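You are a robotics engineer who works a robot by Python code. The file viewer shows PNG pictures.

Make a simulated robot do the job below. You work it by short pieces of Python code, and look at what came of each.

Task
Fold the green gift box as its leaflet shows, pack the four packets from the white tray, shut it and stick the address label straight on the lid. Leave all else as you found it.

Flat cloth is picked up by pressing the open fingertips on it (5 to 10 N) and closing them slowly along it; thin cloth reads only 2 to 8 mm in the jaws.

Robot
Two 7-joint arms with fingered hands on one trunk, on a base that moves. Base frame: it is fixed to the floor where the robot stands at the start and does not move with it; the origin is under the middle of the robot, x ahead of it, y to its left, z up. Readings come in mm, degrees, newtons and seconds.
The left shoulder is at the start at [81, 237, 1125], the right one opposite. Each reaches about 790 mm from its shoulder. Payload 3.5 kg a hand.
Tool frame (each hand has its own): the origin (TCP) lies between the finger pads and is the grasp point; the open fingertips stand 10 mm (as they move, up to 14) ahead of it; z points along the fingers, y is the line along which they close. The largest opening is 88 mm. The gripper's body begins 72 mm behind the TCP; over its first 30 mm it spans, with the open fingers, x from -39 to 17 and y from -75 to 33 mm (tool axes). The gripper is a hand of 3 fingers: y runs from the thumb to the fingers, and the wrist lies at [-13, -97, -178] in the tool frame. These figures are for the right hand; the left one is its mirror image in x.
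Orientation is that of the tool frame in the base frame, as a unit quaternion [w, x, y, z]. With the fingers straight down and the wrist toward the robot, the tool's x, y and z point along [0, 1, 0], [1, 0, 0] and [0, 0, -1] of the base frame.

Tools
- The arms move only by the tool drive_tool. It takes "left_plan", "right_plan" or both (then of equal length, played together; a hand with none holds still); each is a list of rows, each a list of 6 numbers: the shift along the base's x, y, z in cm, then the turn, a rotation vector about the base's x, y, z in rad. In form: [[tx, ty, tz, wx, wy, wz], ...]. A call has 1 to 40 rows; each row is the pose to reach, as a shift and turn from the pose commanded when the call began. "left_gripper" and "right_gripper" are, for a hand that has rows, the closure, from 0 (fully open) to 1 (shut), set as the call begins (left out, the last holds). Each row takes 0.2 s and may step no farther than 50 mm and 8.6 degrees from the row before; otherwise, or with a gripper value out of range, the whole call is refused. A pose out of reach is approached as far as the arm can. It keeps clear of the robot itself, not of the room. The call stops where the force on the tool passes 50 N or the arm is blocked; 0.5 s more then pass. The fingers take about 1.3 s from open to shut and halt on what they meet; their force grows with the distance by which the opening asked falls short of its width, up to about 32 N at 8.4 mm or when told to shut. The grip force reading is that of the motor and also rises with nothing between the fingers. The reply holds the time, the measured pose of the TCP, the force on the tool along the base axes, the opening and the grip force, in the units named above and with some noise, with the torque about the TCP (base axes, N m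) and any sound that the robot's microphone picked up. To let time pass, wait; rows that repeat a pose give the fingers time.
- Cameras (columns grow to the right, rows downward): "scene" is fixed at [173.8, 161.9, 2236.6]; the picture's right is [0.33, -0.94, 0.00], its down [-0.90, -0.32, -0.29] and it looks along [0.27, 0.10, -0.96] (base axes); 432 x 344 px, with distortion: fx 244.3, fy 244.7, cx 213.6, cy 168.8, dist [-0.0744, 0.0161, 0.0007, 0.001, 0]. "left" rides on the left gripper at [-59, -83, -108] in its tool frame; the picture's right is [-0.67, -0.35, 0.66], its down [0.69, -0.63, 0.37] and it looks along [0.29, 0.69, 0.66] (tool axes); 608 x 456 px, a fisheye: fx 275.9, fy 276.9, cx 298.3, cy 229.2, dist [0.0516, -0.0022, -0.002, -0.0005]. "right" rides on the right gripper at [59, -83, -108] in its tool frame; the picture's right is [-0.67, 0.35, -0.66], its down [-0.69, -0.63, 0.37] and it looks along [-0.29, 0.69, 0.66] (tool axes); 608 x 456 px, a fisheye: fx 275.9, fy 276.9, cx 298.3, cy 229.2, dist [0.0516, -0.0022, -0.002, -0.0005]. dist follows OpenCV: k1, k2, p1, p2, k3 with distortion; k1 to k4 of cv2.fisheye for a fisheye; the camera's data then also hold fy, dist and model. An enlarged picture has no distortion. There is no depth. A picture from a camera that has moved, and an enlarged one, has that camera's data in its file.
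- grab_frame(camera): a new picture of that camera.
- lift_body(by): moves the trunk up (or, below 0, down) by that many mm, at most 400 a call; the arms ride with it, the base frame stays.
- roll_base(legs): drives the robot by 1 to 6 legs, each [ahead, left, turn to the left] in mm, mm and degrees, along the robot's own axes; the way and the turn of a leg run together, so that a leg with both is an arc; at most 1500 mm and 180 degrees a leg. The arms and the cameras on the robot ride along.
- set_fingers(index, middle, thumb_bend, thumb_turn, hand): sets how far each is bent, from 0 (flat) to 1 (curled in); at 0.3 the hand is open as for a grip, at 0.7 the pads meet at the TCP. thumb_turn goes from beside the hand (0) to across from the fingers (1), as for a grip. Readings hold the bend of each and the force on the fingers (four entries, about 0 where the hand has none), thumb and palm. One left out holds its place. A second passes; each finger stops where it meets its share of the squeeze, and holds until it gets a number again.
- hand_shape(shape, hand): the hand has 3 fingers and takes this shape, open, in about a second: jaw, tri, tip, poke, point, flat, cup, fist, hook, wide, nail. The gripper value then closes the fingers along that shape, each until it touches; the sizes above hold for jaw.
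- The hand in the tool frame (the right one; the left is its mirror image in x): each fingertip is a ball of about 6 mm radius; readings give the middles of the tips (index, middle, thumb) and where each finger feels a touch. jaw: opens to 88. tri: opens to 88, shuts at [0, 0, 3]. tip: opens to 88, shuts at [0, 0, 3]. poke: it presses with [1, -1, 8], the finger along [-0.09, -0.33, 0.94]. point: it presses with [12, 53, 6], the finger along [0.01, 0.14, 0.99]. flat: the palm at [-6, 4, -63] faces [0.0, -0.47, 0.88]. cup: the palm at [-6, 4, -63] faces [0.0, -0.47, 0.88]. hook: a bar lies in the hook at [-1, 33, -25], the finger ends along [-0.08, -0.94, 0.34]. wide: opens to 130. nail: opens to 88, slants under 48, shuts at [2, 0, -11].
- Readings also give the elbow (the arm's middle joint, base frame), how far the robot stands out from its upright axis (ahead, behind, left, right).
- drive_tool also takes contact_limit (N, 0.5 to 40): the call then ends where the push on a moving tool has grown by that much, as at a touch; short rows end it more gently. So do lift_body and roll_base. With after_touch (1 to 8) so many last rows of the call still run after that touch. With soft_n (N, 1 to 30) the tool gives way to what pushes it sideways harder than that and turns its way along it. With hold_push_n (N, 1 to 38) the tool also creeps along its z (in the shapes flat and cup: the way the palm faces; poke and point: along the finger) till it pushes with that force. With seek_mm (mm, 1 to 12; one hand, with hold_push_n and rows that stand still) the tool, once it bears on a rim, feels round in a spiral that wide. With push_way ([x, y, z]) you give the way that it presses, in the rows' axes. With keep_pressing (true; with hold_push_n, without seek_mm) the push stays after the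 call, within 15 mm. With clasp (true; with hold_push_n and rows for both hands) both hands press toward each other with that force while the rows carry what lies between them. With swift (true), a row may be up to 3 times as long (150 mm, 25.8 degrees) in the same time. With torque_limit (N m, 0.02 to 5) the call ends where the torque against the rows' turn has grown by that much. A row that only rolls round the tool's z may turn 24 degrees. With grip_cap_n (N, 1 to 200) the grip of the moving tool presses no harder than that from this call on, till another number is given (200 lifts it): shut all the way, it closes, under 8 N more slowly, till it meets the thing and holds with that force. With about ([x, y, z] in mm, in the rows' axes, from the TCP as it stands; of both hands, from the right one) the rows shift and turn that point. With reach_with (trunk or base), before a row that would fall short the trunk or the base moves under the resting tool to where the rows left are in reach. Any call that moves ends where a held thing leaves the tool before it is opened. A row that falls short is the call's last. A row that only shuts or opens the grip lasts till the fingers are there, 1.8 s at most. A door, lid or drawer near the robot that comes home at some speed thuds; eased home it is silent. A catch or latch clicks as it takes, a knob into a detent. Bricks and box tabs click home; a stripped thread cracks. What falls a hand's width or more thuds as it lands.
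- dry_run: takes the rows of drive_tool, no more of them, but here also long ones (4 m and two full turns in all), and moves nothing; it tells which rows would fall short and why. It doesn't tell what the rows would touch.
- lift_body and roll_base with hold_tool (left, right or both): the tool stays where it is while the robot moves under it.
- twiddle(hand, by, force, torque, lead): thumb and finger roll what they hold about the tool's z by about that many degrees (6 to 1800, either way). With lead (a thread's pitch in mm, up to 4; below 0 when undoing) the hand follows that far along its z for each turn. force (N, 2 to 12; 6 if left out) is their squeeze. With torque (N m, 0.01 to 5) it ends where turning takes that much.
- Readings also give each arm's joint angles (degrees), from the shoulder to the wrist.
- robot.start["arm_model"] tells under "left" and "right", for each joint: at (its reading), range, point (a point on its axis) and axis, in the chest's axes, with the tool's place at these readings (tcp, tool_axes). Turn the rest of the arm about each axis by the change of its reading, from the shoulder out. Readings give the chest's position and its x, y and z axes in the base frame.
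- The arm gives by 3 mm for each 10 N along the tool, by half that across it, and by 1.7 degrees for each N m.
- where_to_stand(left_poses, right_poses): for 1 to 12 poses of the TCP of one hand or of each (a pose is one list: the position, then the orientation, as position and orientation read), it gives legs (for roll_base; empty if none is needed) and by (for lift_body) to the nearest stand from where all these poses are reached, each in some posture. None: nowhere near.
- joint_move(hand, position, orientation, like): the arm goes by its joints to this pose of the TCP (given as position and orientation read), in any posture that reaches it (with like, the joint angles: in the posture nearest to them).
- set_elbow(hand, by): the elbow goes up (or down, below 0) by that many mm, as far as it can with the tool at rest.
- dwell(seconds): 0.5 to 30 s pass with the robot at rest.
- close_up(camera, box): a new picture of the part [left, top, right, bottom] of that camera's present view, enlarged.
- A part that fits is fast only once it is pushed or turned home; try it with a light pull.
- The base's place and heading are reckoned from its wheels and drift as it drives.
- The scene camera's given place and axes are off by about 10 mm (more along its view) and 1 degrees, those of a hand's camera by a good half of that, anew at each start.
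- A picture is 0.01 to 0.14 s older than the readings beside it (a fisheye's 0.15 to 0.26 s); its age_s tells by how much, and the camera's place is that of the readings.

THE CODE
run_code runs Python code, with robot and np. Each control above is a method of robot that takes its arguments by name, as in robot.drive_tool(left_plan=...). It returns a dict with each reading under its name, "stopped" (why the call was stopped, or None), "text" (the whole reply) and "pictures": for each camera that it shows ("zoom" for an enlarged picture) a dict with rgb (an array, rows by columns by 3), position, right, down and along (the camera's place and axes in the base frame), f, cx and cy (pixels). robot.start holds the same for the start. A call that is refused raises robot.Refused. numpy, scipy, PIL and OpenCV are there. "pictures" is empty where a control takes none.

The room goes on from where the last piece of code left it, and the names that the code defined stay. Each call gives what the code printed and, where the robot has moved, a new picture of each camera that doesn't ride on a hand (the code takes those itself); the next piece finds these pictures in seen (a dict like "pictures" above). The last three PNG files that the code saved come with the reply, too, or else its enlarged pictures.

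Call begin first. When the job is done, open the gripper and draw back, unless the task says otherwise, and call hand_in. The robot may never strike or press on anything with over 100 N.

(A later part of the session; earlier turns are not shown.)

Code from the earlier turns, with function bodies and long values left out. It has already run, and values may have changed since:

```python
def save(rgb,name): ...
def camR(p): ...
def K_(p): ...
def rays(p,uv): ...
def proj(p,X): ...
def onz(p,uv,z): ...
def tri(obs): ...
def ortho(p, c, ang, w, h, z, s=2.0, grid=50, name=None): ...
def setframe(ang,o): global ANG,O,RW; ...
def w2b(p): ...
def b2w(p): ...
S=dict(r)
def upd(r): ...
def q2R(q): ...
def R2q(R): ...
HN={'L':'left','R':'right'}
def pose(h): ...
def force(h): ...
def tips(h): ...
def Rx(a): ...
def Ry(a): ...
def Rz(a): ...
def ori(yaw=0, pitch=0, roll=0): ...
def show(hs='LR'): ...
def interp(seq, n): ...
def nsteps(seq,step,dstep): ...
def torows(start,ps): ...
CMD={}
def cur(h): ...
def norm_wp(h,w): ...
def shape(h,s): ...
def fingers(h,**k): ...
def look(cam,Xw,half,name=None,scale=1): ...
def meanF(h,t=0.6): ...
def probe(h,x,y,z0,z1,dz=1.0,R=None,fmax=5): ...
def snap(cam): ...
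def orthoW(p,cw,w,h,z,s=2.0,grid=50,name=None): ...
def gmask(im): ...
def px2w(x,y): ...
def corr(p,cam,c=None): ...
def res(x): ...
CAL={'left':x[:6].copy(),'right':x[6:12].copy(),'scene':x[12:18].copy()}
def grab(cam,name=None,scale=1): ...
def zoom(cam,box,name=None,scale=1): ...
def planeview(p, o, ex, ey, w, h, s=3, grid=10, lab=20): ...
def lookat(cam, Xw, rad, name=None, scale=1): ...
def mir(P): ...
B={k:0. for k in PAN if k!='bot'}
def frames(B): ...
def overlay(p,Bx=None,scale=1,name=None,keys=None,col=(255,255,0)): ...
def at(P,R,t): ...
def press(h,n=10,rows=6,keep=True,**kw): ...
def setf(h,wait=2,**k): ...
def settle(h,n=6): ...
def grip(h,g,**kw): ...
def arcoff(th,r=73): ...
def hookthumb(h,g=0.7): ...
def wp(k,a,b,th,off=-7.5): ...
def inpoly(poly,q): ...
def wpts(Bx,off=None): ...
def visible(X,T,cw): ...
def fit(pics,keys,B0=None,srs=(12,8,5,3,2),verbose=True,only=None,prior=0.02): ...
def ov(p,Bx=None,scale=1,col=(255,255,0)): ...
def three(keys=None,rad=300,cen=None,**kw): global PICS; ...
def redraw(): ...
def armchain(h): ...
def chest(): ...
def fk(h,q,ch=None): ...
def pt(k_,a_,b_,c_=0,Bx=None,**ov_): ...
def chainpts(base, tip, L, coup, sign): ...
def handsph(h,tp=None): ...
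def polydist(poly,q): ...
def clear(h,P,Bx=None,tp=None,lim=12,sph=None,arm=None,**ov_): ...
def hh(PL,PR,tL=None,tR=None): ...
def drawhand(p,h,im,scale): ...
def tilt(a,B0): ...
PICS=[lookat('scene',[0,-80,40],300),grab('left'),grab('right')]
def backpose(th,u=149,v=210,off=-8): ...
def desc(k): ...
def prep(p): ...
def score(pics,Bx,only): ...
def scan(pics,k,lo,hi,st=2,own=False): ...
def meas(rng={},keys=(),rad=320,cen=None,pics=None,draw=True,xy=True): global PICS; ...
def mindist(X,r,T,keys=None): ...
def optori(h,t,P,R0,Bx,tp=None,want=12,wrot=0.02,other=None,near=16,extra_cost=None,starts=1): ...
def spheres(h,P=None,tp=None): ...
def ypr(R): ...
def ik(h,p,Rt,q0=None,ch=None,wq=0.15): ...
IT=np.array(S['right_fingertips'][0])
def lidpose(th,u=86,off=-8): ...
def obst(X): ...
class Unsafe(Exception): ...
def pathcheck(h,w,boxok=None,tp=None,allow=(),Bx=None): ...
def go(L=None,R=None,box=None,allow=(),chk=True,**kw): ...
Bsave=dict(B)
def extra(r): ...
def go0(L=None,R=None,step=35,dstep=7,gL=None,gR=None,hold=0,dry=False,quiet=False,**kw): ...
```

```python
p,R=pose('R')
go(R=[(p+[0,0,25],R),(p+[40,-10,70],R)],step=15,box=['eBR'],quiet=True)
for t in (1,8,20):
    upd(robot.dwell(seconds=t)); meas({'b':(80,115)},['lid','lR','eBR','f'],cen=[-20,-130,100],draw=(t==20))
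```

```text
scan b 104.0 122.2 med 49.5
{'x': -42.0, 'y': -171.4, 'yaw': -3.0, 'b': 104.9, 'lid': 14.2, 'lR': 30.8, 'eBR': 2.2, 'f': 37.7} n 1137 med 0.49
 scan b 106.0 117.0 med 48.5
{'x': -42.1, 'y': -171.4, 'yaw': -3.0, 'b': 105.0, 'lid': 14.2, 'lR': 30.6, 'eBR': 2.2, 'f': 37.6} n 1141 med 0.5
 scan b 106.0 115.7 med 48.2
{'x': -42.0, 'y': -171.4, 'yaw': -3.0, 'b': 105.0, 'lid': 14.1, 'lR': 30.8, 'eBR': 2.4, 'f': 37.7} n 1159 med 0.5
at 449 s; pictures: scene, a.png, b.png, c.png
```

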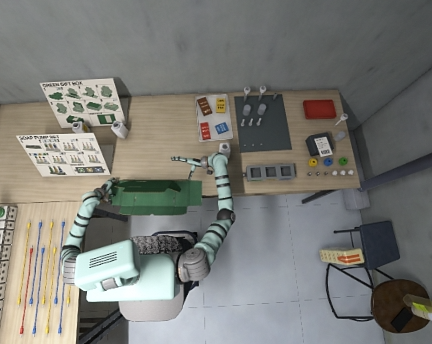

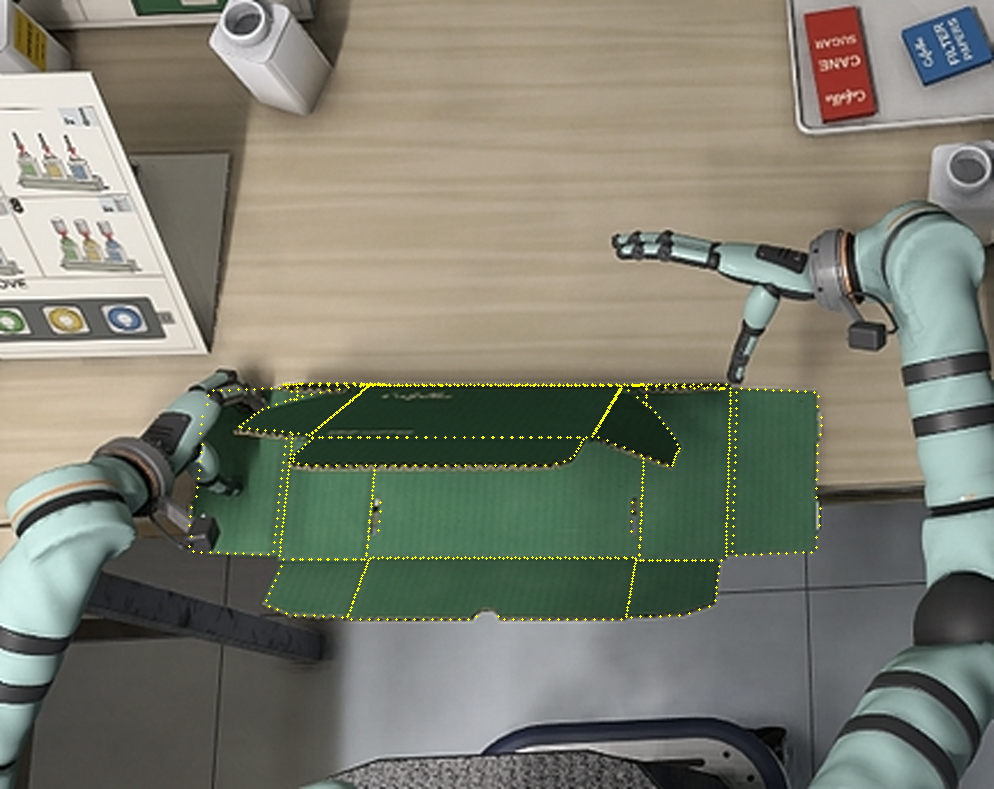

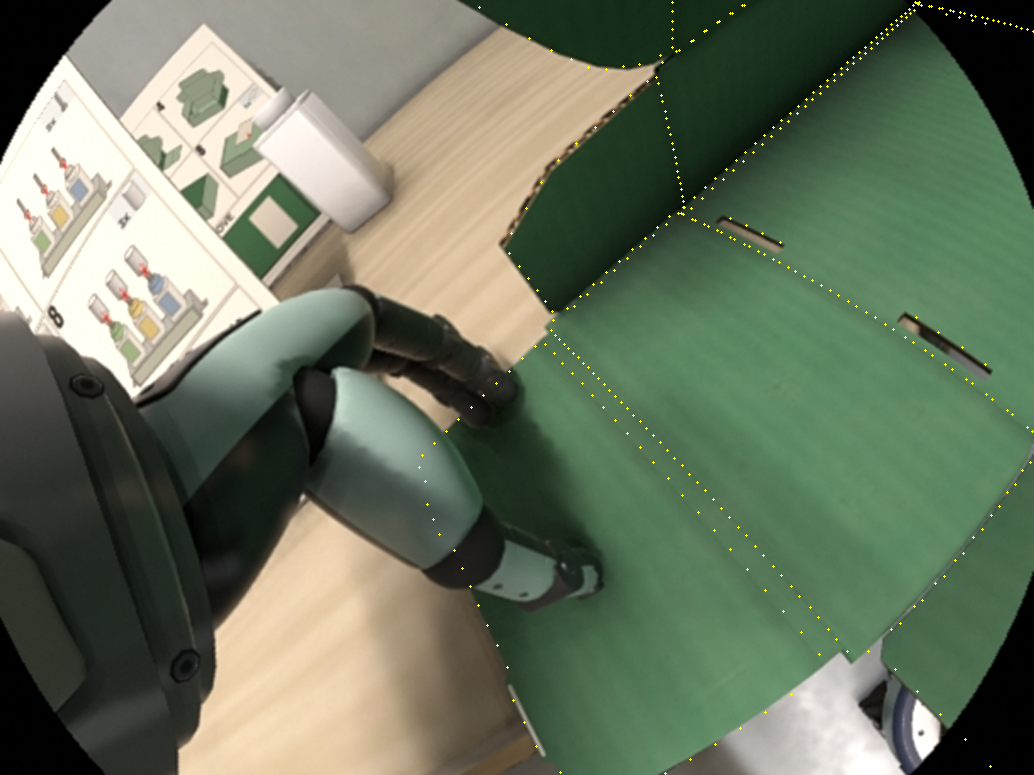

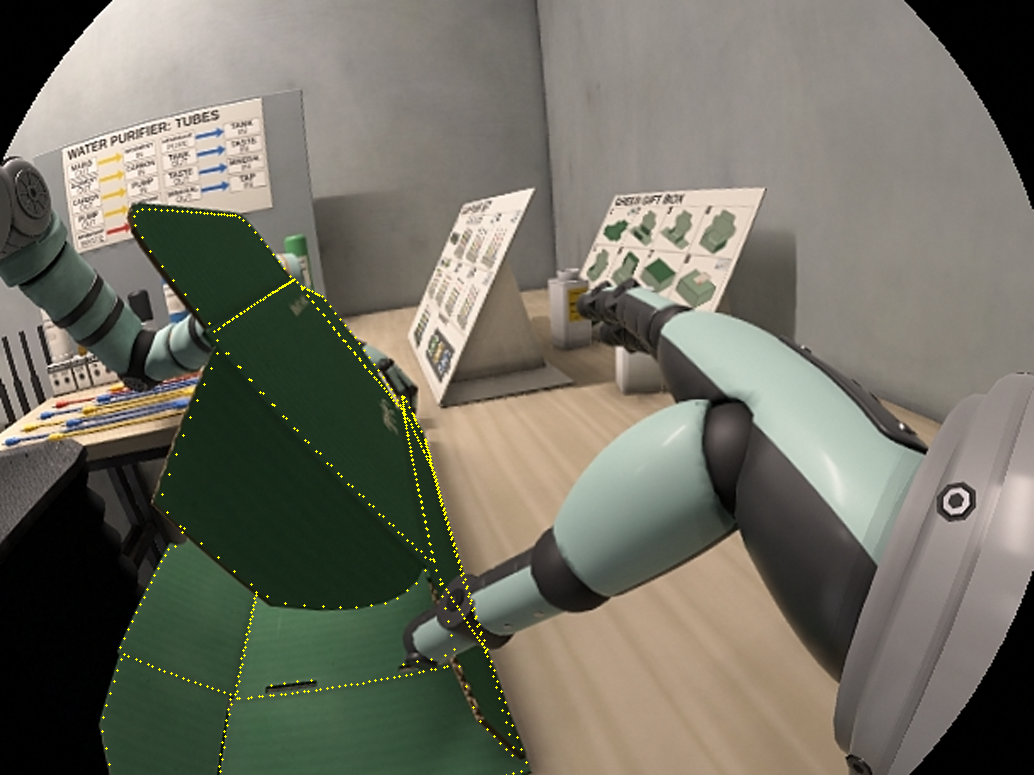

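```python
Rr=ori(25,25,0)
def nrm(k): return pt(k,0,0,1)-pt(k,0,0,0)
P1=at(pt('lR',152,240,22),Rr,IT); print(P1[0],clear('R',P1,lim=25))
p,R=pose('R')
W=[(p+[110,-60,20],R),(P1[0]+[110,-20,30],ori(50,28,20)),(P1[0]+[40,-25,10],Rr),P1]
print(pathcheck('R',W))
```

```text
[ 127.71 -256.06   78.86] {'lR:midT': -5, 'lR:mid': -1, 'lR:ix': 13, 'lR:ixT': 13, 'eFR:thT': 16}
({'lR:midT': -5, 'lR:mid': -1}, np.float64(24.334524953865525), {'lR:midT': -5, 'lR:ixT': 10, 'lR:mid': -1, 'lR:ix': 12})
at 449 s; pictures: none, as the robot has not moved
```

```python
MT=np.array(S['right_fingertips'][1])
Rr=ori(15,25,0)
P1=at(pt('lR',153,240,22),Rr,MT)
W=[(p+[100,-70,20],R),(P1[0]+[100,10,30],ori(45,28,15)),(P1[0]+[30,-15,10],Rr),P1]
go(R=W)
def pushstep(d):
    tgt=pt('lR',153,240,7.5-d)
    go(R=at(tgt,Rr,MT),step=6,hold=3,box=['lR'],quiet=True); print(force('R'),S['right_finger forces'])
    # predict
    B['b']-=d*0.17; B['lid']-=d*0.1; B['lR']-=d*0.3
    meas({'b':(B['b']-12,B['b']+12),'lid':(B['lid']-12,B['lid']+12),'lR':(B['lR']-20,B['lR']+20)},cen=[-20,-130,100],draw=False)
for i in range(3): pushstep(28)
redraw()
```

```text
ik warn R 43
  > right hand out of reach, approached as far as the arm can: row 13 (row 13: joint 4 at its end (1 is at the shoulder); short by 4.0 mm and 2.0 degrees)
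R p [ 179.4 -272.5   99.9] y [-0.45  0.79  0.43] z [-0.37  0.27 -0.89] F [ 0.7 -0.6 -0.2] w 118.5 gf 0.0 ff [0.0, 0.0, 0.1, 0.2, 0.0, 0.0] el [ 299. -641.   77.] q [-16  18  14 144  85 -83   4]
  ik warn R 28
  > right hand out of reach, approached as far as the arm can: row 1 (row 1: joint 4 at its end (1 is at the shoulder); short by 3.0 mm and 1.0 degrees)
[-0.36 -0.61 -0.6 ] [0.0, 0.0, 0.0, 0.0, 0.0, 0.0]
 scan b 106.20847509668846 127.9 med 56.6
 scan lid 11.330208590737689 61.9 med 44.8
 scan lR 28.38808690270573 16.6 med 8.2
{'x': -42.0, 'y': -171.3, 'yaw': -2.9, 'b': 105.0, 'lid': 14.2, 'lR': 30.2} n 1253 med 0.55
  ik warn R 27
  > right hand out of reach, approached as far as the arm can: row 1 (row 1: joint 4 at its end (1 is at the shoulder); short by 5.0 mm and 2.0 degrees)
[0.25 0.33 0.4 ] [0.0, 0.0, 0.1, 0.0, 0.0, 0.0]
 scan b 106.221377764507 130.0 med 54.0
 scan lid 13.360123688412637 61.2 med 41.3
 scan lR 29.79998436379111 17.4 med 9.8
{'x': -42.3, 'y': -171.2, 'yaw': -2.9, 'b': 105.2, 'lid': 13.9, 'lR': 27.9} n 1335 med 0.56
  ik warn R 26
  > right hand out of reach, approached as far as the arm can: row 1 (row 1: joint 4 at its end (1 is at the shoulder); short by 5.0 mm and 2.0 degrees)
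[-0.95  0.07  0.1 ] [0.0, 0.0, 0.0, 0.0, 0.0, 0.0]
 scan b 106.43459657252767 128.1 med 54.6
 scan lid 11.082216150207962 59.3 med 41.4
 scan lR 31.533447533682434 17.3 med 8.7
{'x': -42.4, 'y': -171.2, 'yaw': -2.9, 'b': 105.1, 'lid': 13.9, 'lR': 27.5} n 1315 med 0.5
at 455 s; pictures: scene, a.png, b.png, c.png
```

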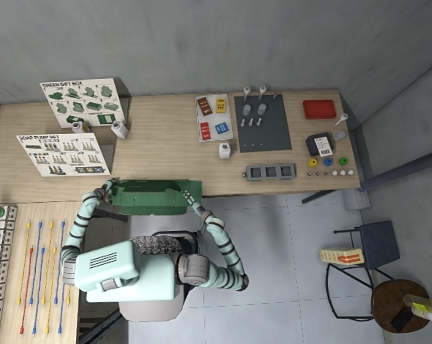

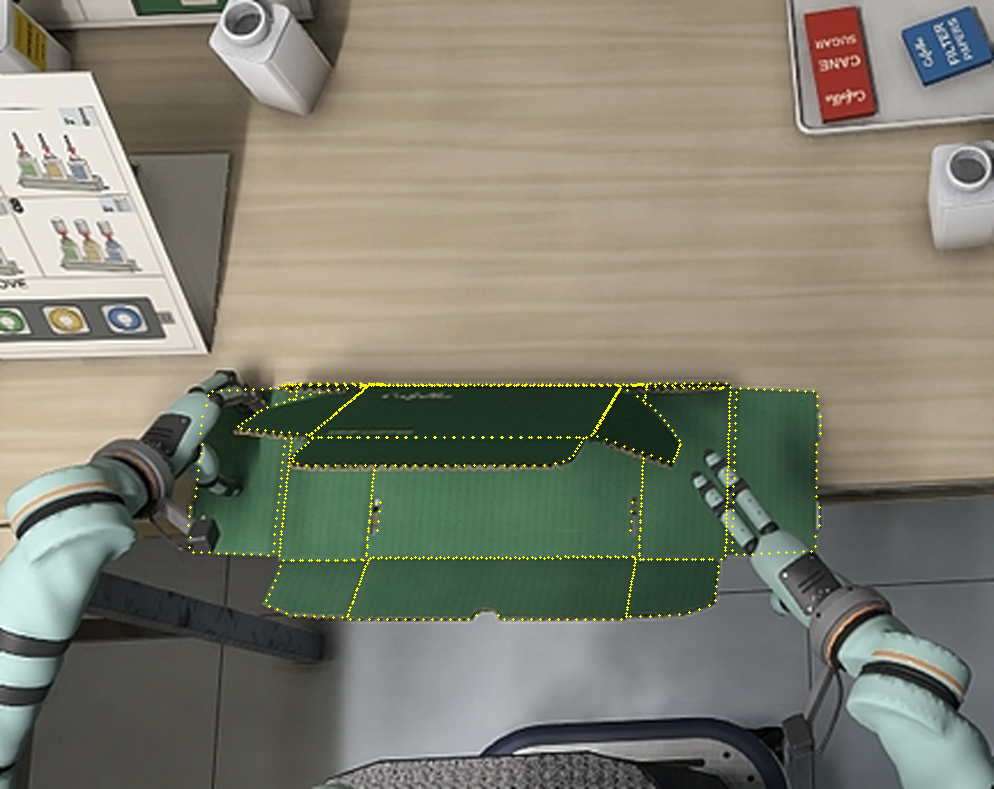

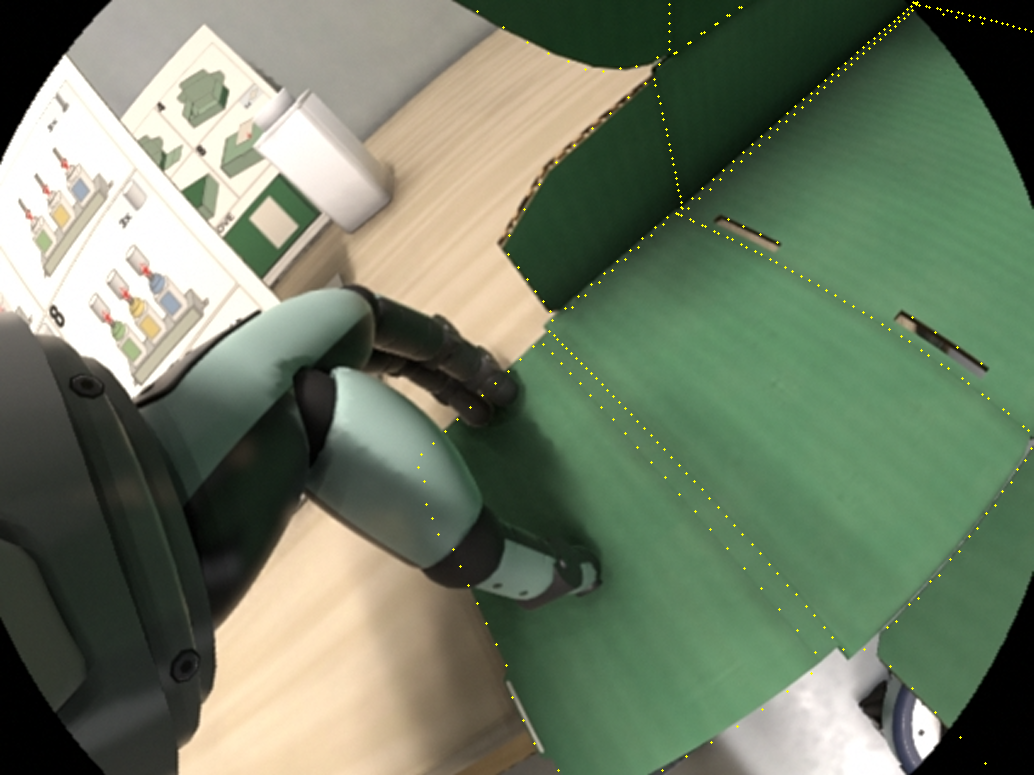

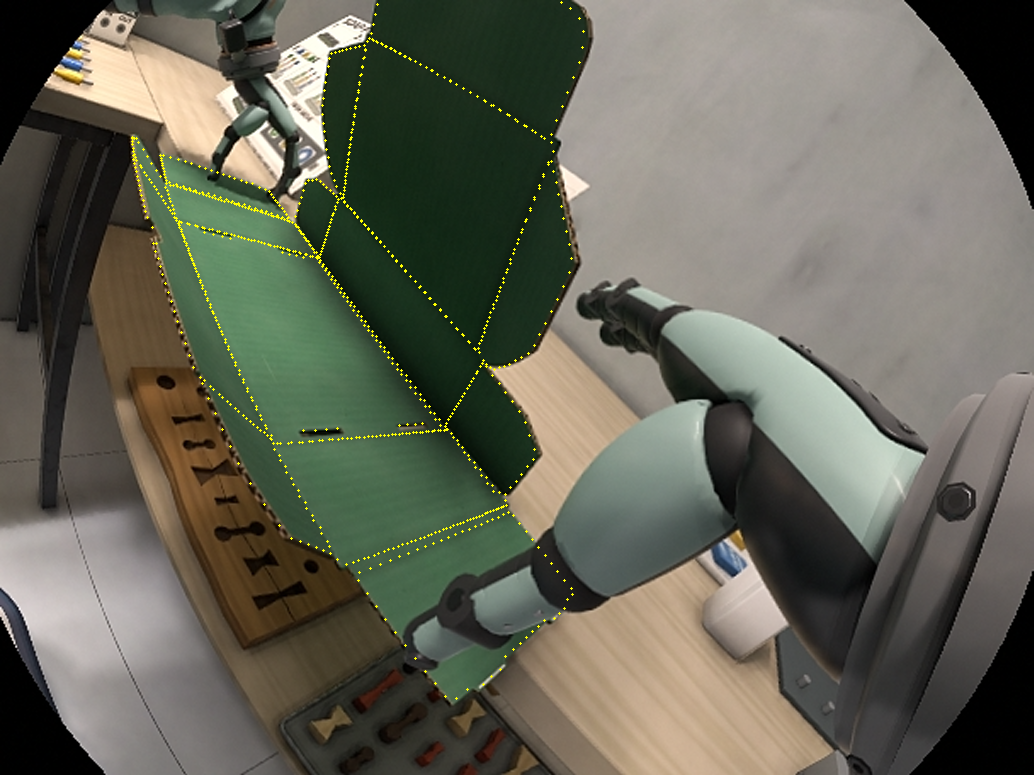

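```python
_go0=go0
def go(L=None,R=None,box=None,allow=(),chk=True,ikok=False,**kw):
    if chk and not kw.get('dry'):
        for h,w in (('L',L),('R',R)):
            if w is None or (isinstance(w,tuple) and w[0] is None and w[1] is None): continue
            bad,e,_=pathcheck(h,w,box,allow=allow)
            if bad: raise Unsafe(f'{h} {bad}')
            if e>8 and not ikok: raise Unsafe(f'{h} ik {e:.0f}')
    r=_go0(L=L,R=R,**kw)
    if 'out of reach' in r['text'] and not ikok: raise Unsafe('out of reach')
    return r
def roll(a,l=0,t=0,hold='both'):
    r=upd(robot.roll_base(legs=[[a,l,t]],**({'hold_tool':hold} if hold else {}))); extra(r); CMD.clear(); print('base',b2w([*S['robot x, y, heading'][:2],0]).round(0),S['robot x, y, heading'][2]); return r
PLh=pose('L')
go(L=(PLh[0]+[0,0,30],None),box=True,quiet=True)
roll(-90)
meas({},['b','lid','lR'],cen=[-20,-130,100],draw=False)
PLh=(pt('iL',-226,24,10),PLh[1])
go(L=[(PLh[0]+[0,0,25],PLh[1]),(PLh[0]+[0,0,5],PLh[1])],step=15,quiet=True,box=['iL']); press('L',24,8,push_way=[0,0,-1])
P1=at(pt('lR',153,240,22),Rr,MT)
go(R=[(P1[0]+[25,-15,0],Rr),P1],quiet=True)
for i in range(3): pushstep(28)
redraw()
```

```text
base [ -44. -675. -850.] 22.3
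{'x': -41.4, 'y': -171.2, 'yaw': -2.9, 'b': 105.0, 'lid': 14.1, 'lR': 30.5} n 1185 med 0.67
L p [-263.6 -135.4   13.4] y [0.14 0.99 0.03] z [ 0.16  0.   -0.99] F [-0.5  0.1 26.2] w 64.0 gf 0.0 ff [0.0, 10.4, 0.1, 0.1, 14.8, 0.0] el [-425. -488.  128.] q [ 26  34 -16  97  58 -79  43]
[ 0.65 -0.27  0.7 ] [0.1, 0.0, 0.1, 0.1, 0.0, 0.0]
 scan b 98.22846703404748 97.1 med 52.4
 scan lid 7.321700953840793 77.4 med 33.1
 scan lR 26.143397732320217 18.1 med 14.6
{'x': -41.4, 'y': -171.2, 'yaw': -2.9, 'b': 98.2, 'lid': 7.2, 'lR': 28.3} n 1088 med 0.82
[0.13 0.05 0.1 ] [0.0, 0.2, 0.1, 0.0, 0.0, 0.0]
 scan b 89.45504901995574 66.0 med 43.0
 scan lid 4.410715366134081 35.1 med 20.9
 scan lR 21.894962104544007 6.8 med 6.4
{'x': -41.7, 'y': -170.3, 'yaw': -2.6, 'b': 83.2, 'lid': 12.5, 'lR': 24.3} n 963 med 0.76
[-0.36 -0.61  0.4 ] [0.0, 0.3, 0.1, 0.1, 0.0, 0.0]
 scan b 76.46671148750376 57.3 med 39.4
 scan lid 9.677552091631451 27.9 med 13.2
 scan lR 21.85706920267318 8.2 med 5.7
{'x': -42.0, 'y': -169.8, 'yaw': -2.4, 'b': 77.4, 'lid': 6.5, 'lR': 20.2} n 879 med 0.69
at 470 s; pictures: scene, a.png, b.png, c.png
```

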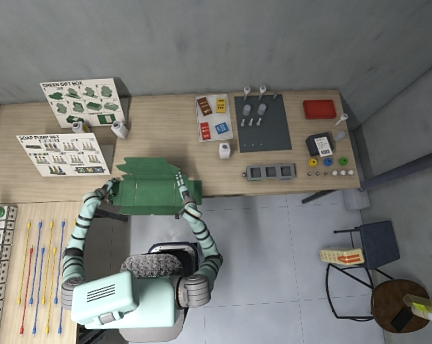

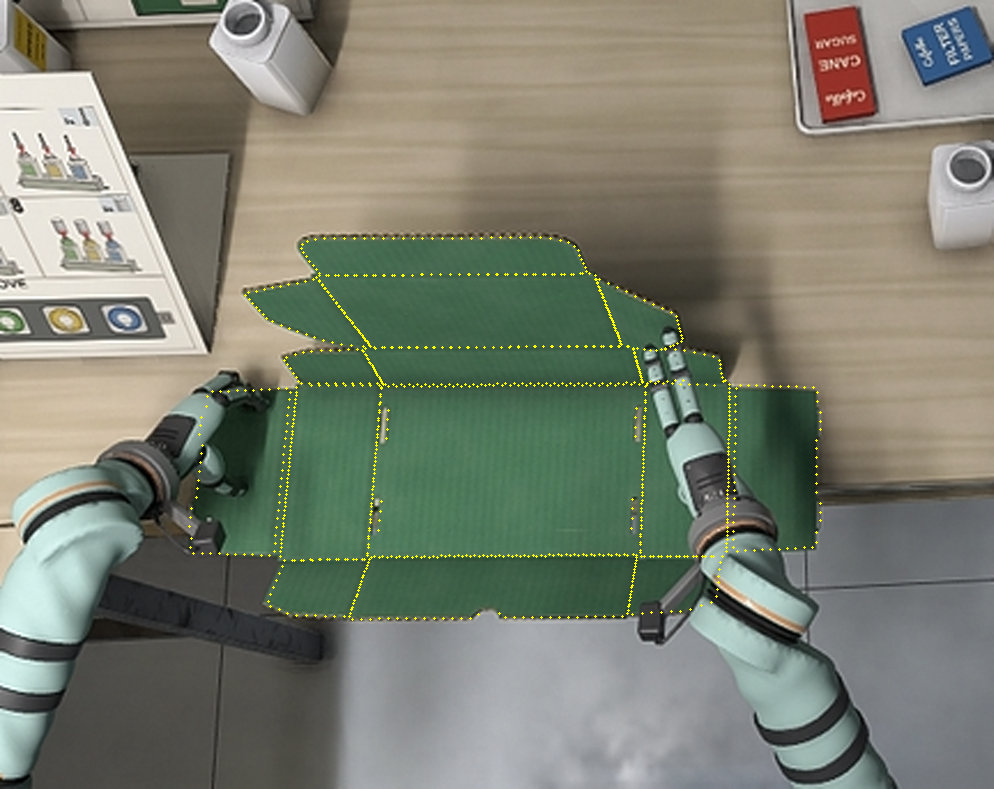

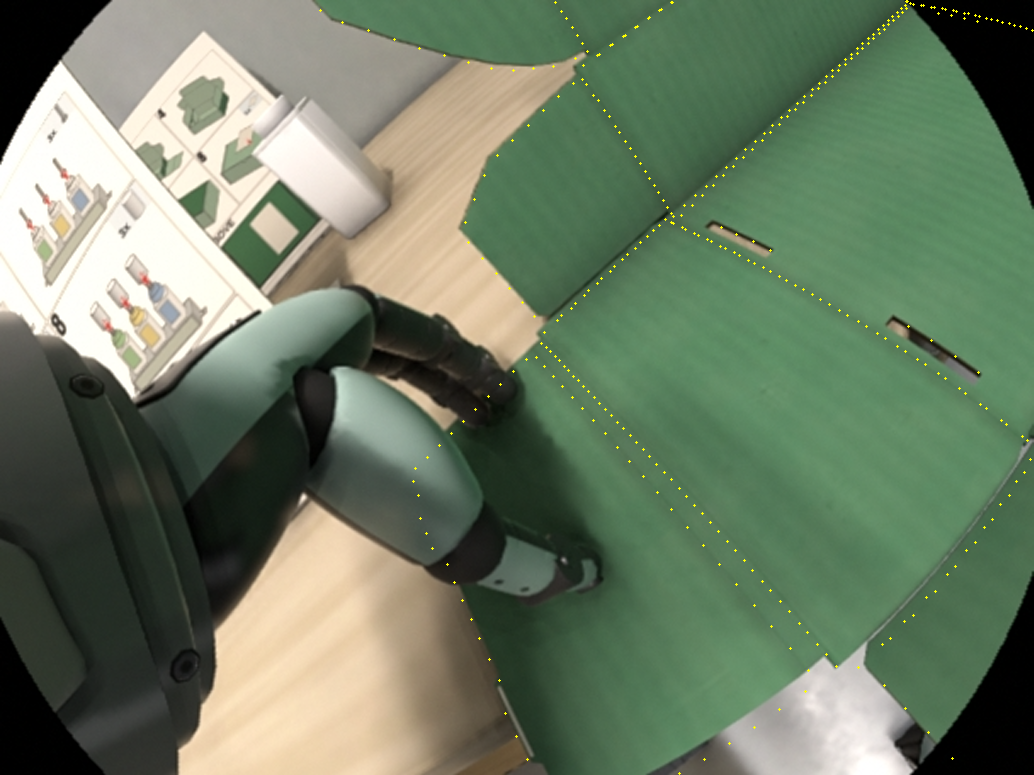

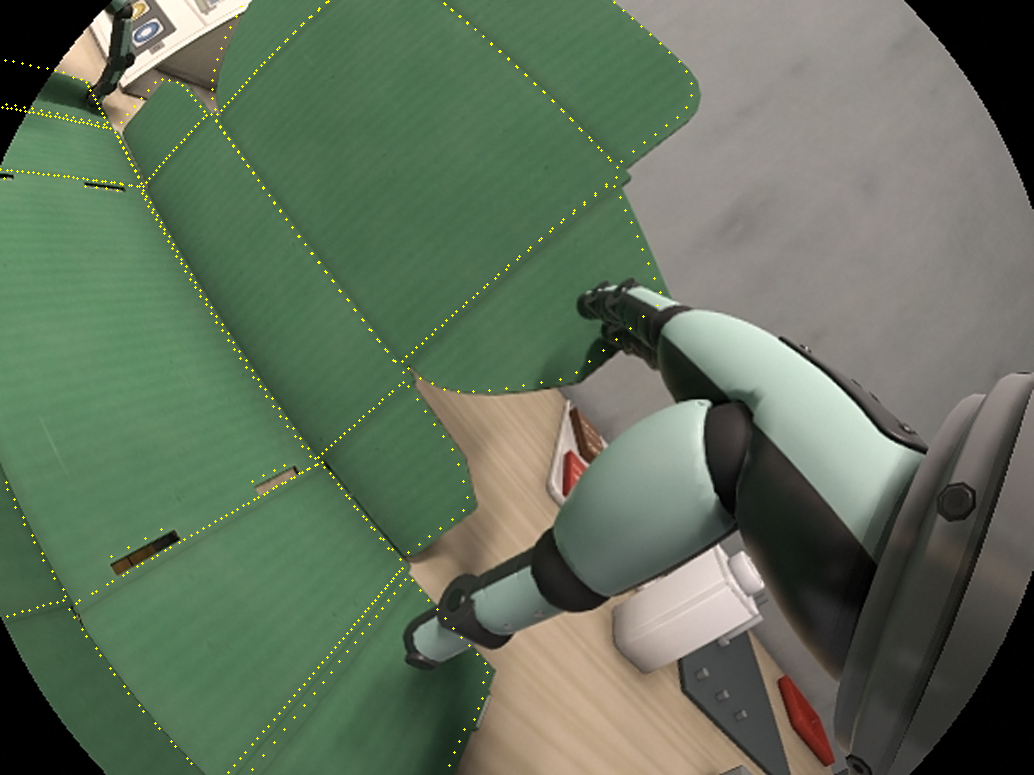

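```python
def rescene(keys=('x','y','yaw')):
    # hand cameras define the frame; shift the scene camera to agree
    global B
    Bh=fit(PICS[1:],['x','y','yaw']+[k for k in keys if k not in('x','y','yaw')],srs=(6,4,3,2),prior=0.1)
    Bs=fit(PICS[:1],['x','y','yaw'],B0=Bh,srs=(6,4,3,2),prior=0.1)
    d=np.array([Bh['x']-Bs['x'],Bh['y']-Bs['y'],0]); print('scene shift',d,Bh['yaw']-Bs['yaw'])
    CAL['scene'][:3]+=camR(PICS[0]).T@(RW@d); B.update(Bh)
p,R=pose('R')
go(R=[(p+[10,-70,-10],R),(p+[40,-110,10],R)],step=12,box=['lR'],quiet=True)
upd(robot.dwell(seconds=2))
meas({'b':(75,110),'lid':(-5,25),'lR':(10,40)},cen=[-20,-130,100],draw=False)
rescene(['b','lid','f'])
meas({},['b','lid','lR','f'],cen=[-20,-130,100])
```

```text
Traceback (most recent call last):
  File "code61", line 10, in <module>
    go(R=[(p+[10,-70,-10],R),(p+[40,-110,10],R)],step=12,box=['lR'],quiet=True)
    ~~^^^^^^^^^^^^^^^^^^^^^^^^^^^^^^^^^^^^^^^^^^^^^^^^^^^^^^^^^^^^^^^^^^^^^^^^^
  File "code60", line 9, in go
    if e>8 and not ikok: raise Unsafe(f'{h} ik {e:.0f}')
                         ^^^^^^^^^^^^^^^^^^^^^^^^^^^^^^^
Unsafe: R ik 8
at 470 s; pictures: none, as the robot has not moved
```

```python
go(R=[(p+[20,-60,-10],R),(p+[90,-80,-10],Rz(20)@R)],step=12,box=['lR'],quiet=True)
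upd(robot.dwell(seconds=2))
meas({'b':(75,110),'lid':(-5,25),'lR':(10,40)},cen=[-20,-130,100],draw=False)
rescene(['b','lid','f'])
meas({},['b','lid','lR','f'],cen=[-20,-130,100])
```

```text
scan b 95.0 86.8 med 50.0
 scan lid 7.0 47.8 med 20.9
 scan lR 22.0 8.4 med 5.3
{'x': -41.5, 'y': -169.5, 'yaw': -3.0, 'b': 92.9, 'lid': 9.4, 'lR': 23.8} n 1268 med 0.78
{'x': -40.9, 'y': -166.5, 'yaw': -2.5, 'b': 94.6, 'lid': 7.5, 'f': 39.1} n 806 med 0.46
{'x': -43.0, 'y': -170.6, 'yaw': -2.6} n 616 med 0.95
scene shift [2.11 4.17 0.  ] 0.0673753343678114
{'x': -41.2, 'y': -166.7, 'yaw': -2.6, 'b': 94.9, 'lid': 6.8, 'lR': 25.5, 'f': 38.8} n 1401 med 0.63
at 476 s; pictures: scene, a.png, b.png, c.png
```

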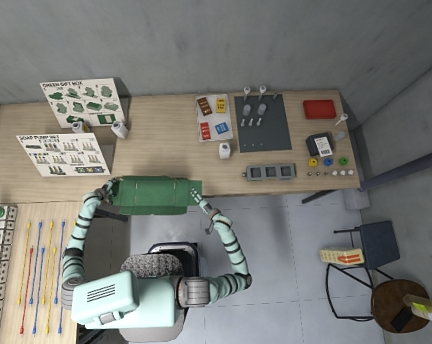

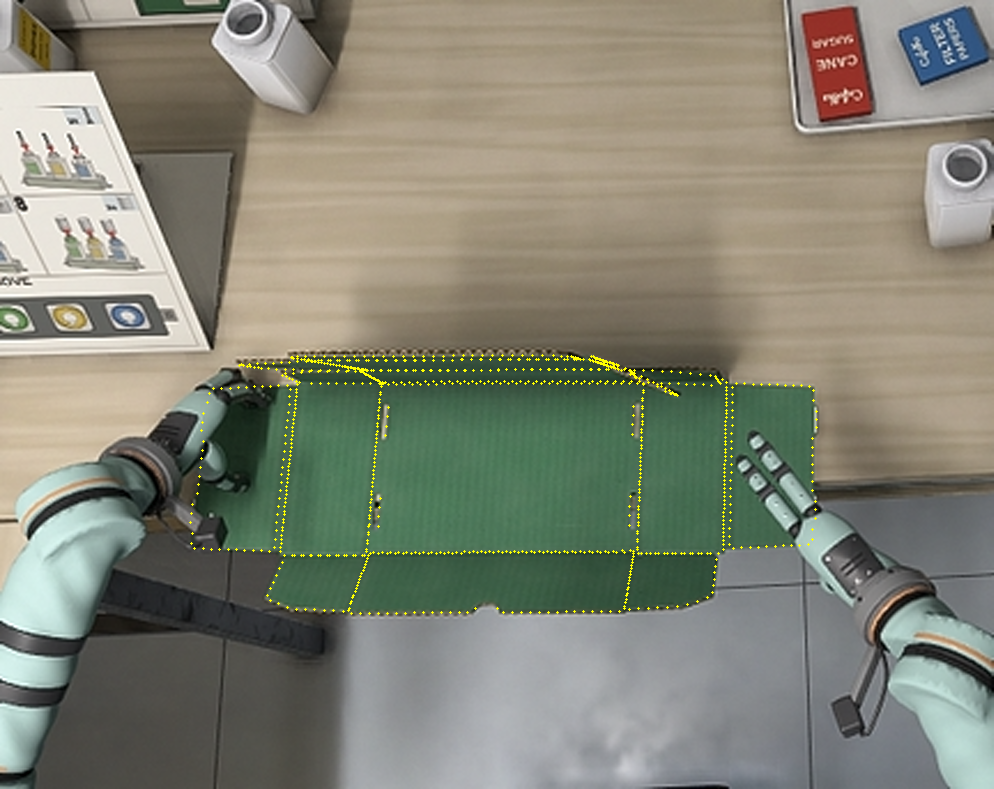

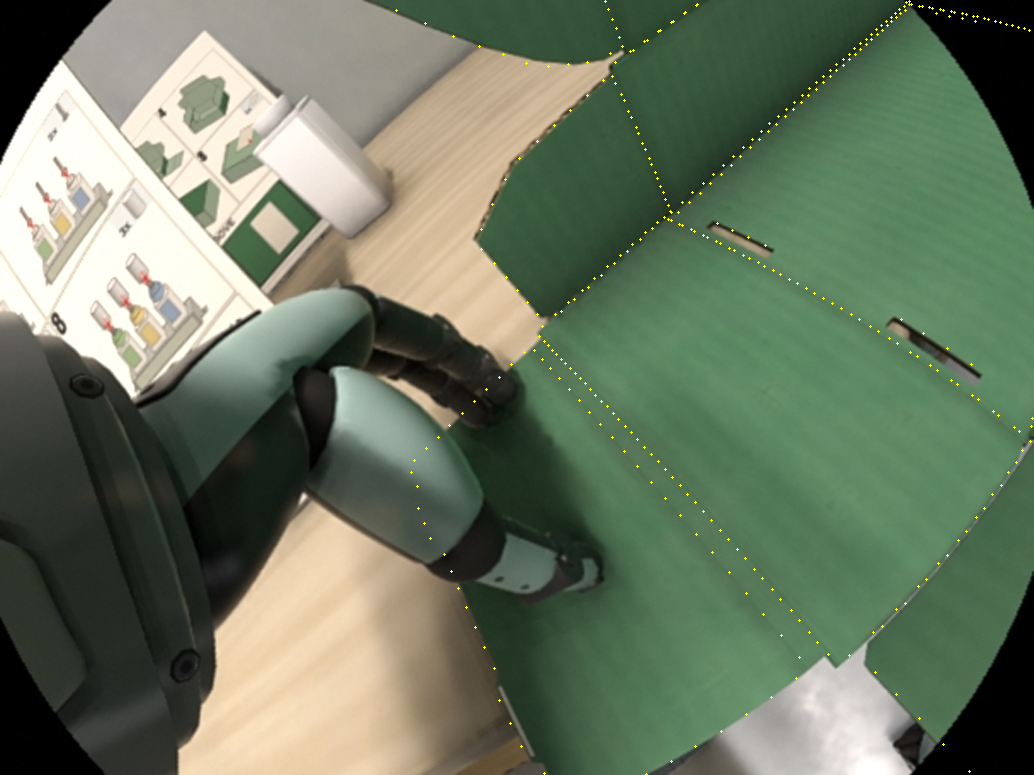

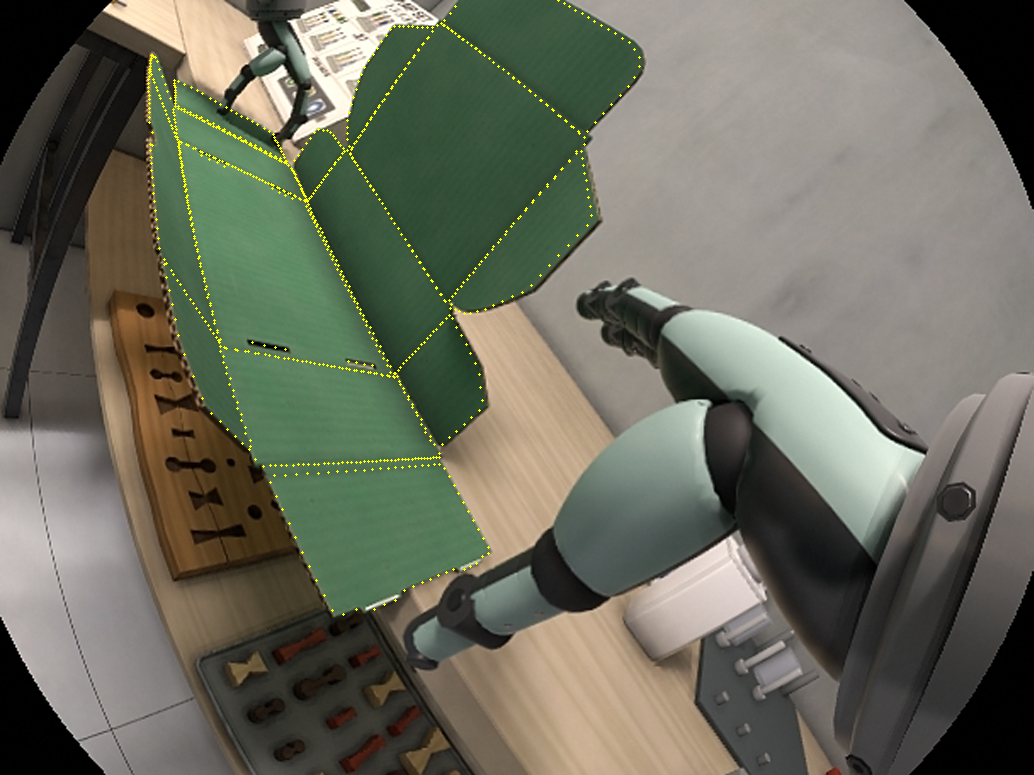

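```python
EDGE=-195; BOTR=[373,48]
Rr=ori(15,25,0)
W=[at(pt('lR',153,240,30)+[25,0,0],Rz(8)@Rr,MT),at(pt('lR',153,240,15),Rr,MT)]
W+=[at(pt('lR',153,245,7.5,b=b_,lid=l_,lR=f_),ori(15,p_,0),MT) for b_,l_,f_,p_ in ((88,5,23,25),(77,4,20,22),(66,2,16,18),(56,0,12,14))]
go(R=W,step=10,hold=4,box=['lR'],quiet=True); print(force('R'),S['right_finger forces'])
B.update(b=56,lid=0,lR=12)
meas({'b':(40,70),'lid':(-15,15),'lR':(-10,30)},cen=[-20,-90,100],draw=False)
go(R=W[::-1][1:]+[at(pt('lR',153,240,30,b=95,lid=7,lR=25)+[80,-10,0],Rz(20)@Rr,MT)],step=10,box=['lR','lid','b','eBR'],quiet=True)
upd(robot.dwell(seconds=2))
meas({'b':(70,105),'lid':(-10,15),'lR':(0,35)},cen=[-20,-130,100])
```

```text
[-0.34 -0.29  0.6 ] [0.0, 0.3, 0.0, 0.0, 0.1, 0.0]
 scan b 54.0 51.9 med 21.4
 scan lid 1.0 35.9 med 13.0
 scan lR 18.0 9.8 med 4.3
{'x': -40.4, 'y': -166.6, 'yaw': -2.6, 'b': 50.9, 'lid': 3.7, 'lR': 20.3} n 709 med 0.59
 scan b 100.0 20.3 med 14.9
 scan lid -10.0 10.2 med 6.7
 scan lR 8.0 1.1 med 0.5
{'x': -40.7, 'y': -167.0, 'yaw': -2.7, 'b': 99.7, 'lid': -10.1, 'lR': 5.5} n 930 med 0.47
at 491 s; pictures: scene, a.png, b.png, c.png
```

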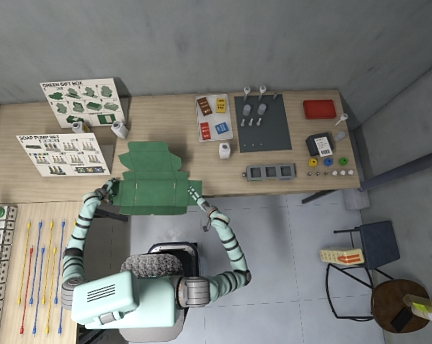

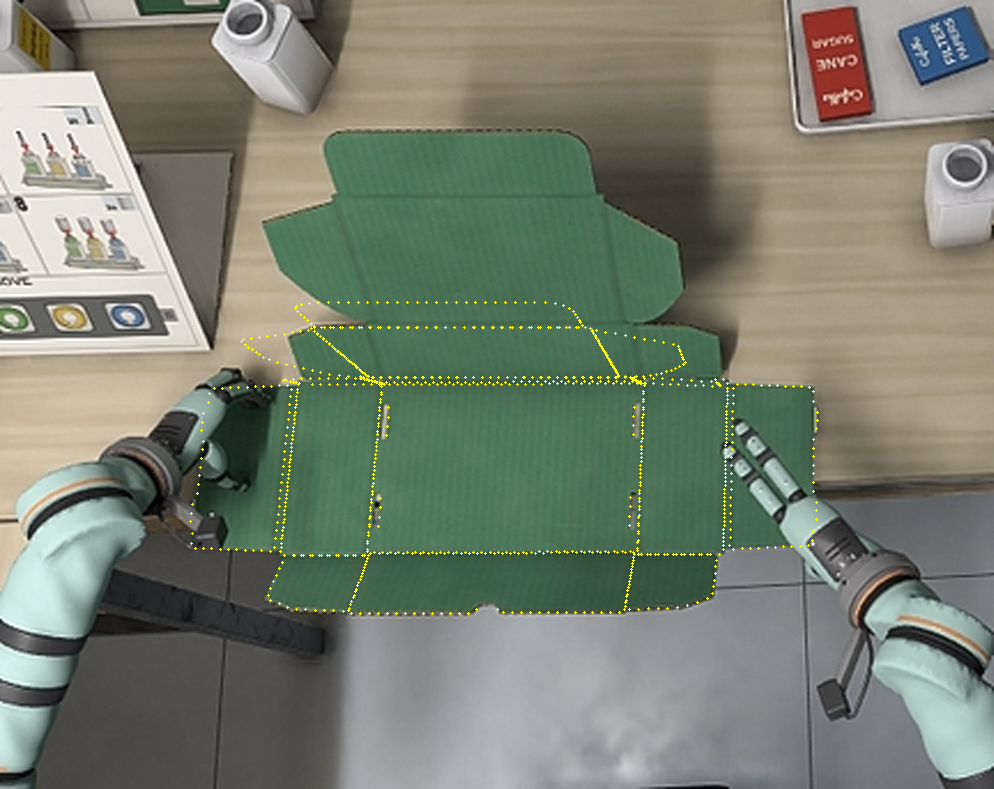

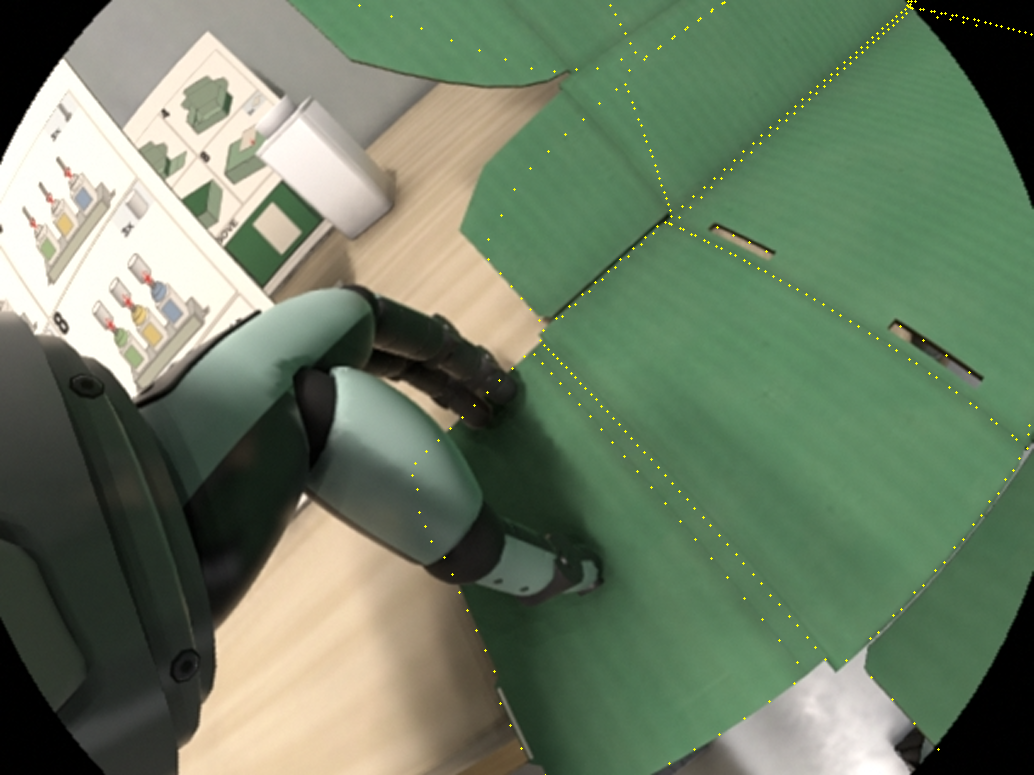

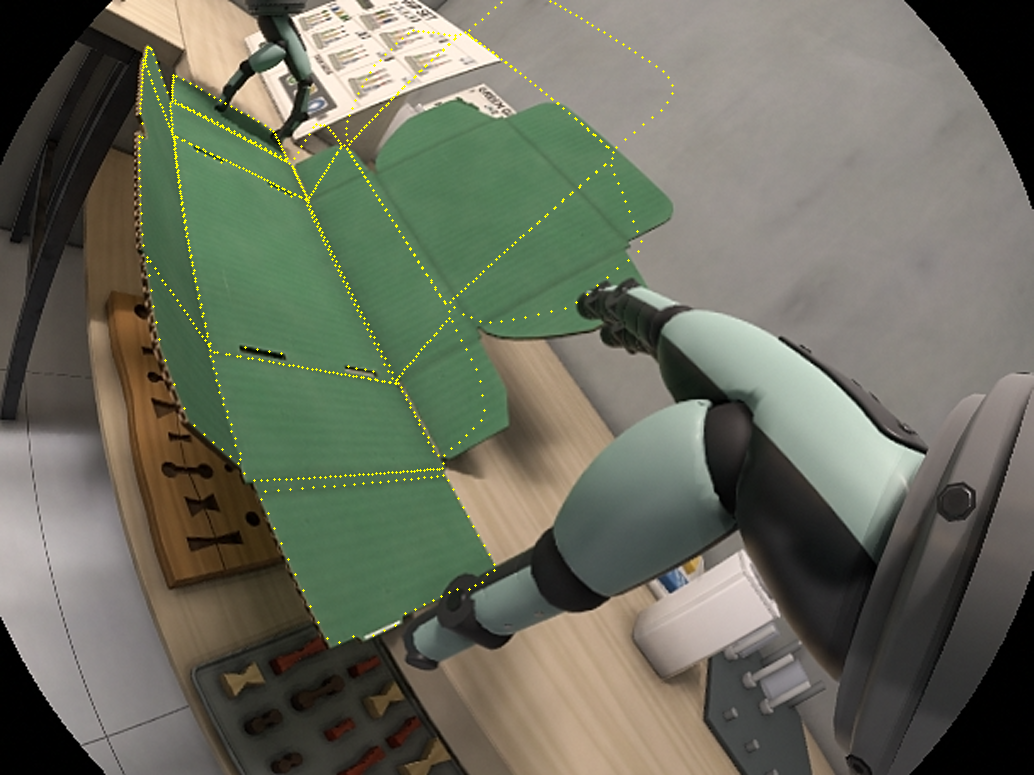

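```python
B.update(b=56,lid=4,lR=22); meas({'b':(45,70),'lid':(-10,15),'lR':(0,35)},['f'],pics=PICS,draw=False)
p,R=pose('L')
go(L=[(p+[0,0,40],R),(p+[60,-20,100],ori(-40))],box=['iL'],quiet=True)
Rl=ori(-78+B['yaw'],0); PL=(pt('bot',-15,28,10),Rl)
go(L=[(PL[0]+[0,0,90],Rl),(PL[0]+[0,0,6],Rl)],gL=0.15,box=['bot'],quiet=True); press('L',24,8)
TH=hookthumb('R')
Bn=dict(B)
def fpose(th,off=-7.5,v=-137): return at(pt('f',62,v,off,Bx=Bn,f=th),ori(-5,np.interp(th,[40,90,130],[25,22,10])),TH)
for th in (40,90,130): print(th,hh(pose('L'),fpose(th)),clear('R',fpose(th),f=th,lim=10),clear('L',pose('L'),f=th,lim=10))
P=fpose(38,-14)
print(pathcheck('R',[(P[0]+[40,-45,50],P[1]),(P[0]+[0,-35,-5],P[1]),P]))
```

```text
scan b 59.0 67.2 med 26.9
 scan lid 6.0 43.1 med 10.9
 scan lR 26.0 10.8 med 5.1
{'x': -40.3, 'y': -166.9, 'yaw': -2.7, 'b': 60.1, 'lid': 3.6, 'lR': 21.8, 'f': 38.6} n 1156 med 0.53
L p [ -50.6 -138.5   12.1] y [0.99 0.17 0.02] z [ 0.02  0.01 -1.  ] F [-3.8 -1.5 23.1] w 72.5 gf 0.0 ff [0.0, 18.8, 0.0, 0.0, 5.3, 0.0] el [-304. -385.  167.] q [ 51  15 -30  67  88 -85 -23]
R tips [[0.2, 49.6, 1.8], [-6.7, -3.6, -39.8], [-0.5, -50.4, 0.6]] [0.3, 0.93, 0.35, 0.98] 82.1
R tips [[1.5, 19.5, -10.5], [-7.5, -3.0, -38.6], [0.3, -20.0, -11.5]] [0.69, 0.93, 0.5, 1.0] 26.3
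[[10.1, 81.2, -20.4], [-8.7, 88.8, -15.5], [0.9, -20.4, -12.2]] [0.0, 0.0, 0.46, 1.0]
40 (67, np.str_('palm'), np.str_('ixT')) {'f:thT': 0} {'bot:thT': 0, 'bot:ixT': 2, 'bot:midT': 2, 'table:thT': 3, 'table:ixT': 5, 'table:midT': 5}
90 (43, np.str_('palm'), np.str_('ixT')) {'f:thT': 0} {'bot:thT': 0, 'bot:ixT': 2, 'bot:midT': 2, 'table:thT': 3, 'table:ixT': 5, 'table:midT': 5}
130 (27, np.str_('mid'), np.str_('ixT')) {'f:thT': 0} {'bot:thT': 0, 'bot:ixT': 2, 'bot:midT': 2, 'table:thT': 3, 'table:ixT': 5, 'table:midT': 5}
({}, np.float64(0.001585143528926536), {'f:thT': 7})
at 507 s; pictures: scene
```

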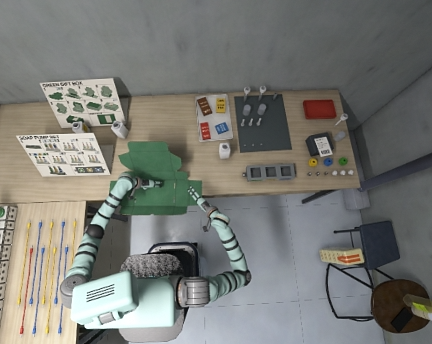

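```python
go(R=[(P[0]+[40,-45,50],P[1]),(P[0]+[0,-35,-5],P[1]),P],quiet=True)
prev=38
for a1 in (70,100,124):
    go(R=[fpose(a) for a in np.linspace(prev,a1,5)[1:]],step=6,hold=3,quiet=True,box=['f']); prev=a1
    print(a1,tips('R')[2],force('R'),force('L'),S['right_finger forces'])
B['f']=118; meas({'f':(100,130)},draw=False,cen=[-40,-150,50])
go(R=[fpose(a) for a in (110,90,70,60)],step=8,quiet=True,box=['f']); upd(robot.dwell(seconds=1.5))
meas({'f':(60,100,1)},cen=[-40,-150,50])
```

```text
70 [  17.22 -278.55   54.28] [ 1.13 -2.75 -3.4 ] [-2.21 -1.14 24.7 ] [0.0, 0.0, 0.0, 0.1, 3.0, 0.1]
100 [  16.11 -248.77   62.83] [ 0.04 -3.81 -1.6 ] [-2.89  0.34 25.3 ] [0.0, 0.0, 0.0, 0.0, 3.7, 0.1]
124 [  20.04 -225.74   56.94] [-1.04 -3.79  0.5 ] [-1.62  0.02 24.8 ] [0.0, 0.0, 0.1, 0.0, 4.1, 0.1]
 scan f 120.0 67.1 med 50.1
{'x': -39.5, 'y': -167.2, 'yaw': -2.8, 'f': 121.8} n 1108 med 0.64
 scan f 85.0 51.8 med 29.5
{'x': -40.2, 'y': -165.8, 'yaw': -2.8, 'f': 85.0} n 964 med 0.78
at 522 s; pictures: scene, a.png, b.png, c.png
```

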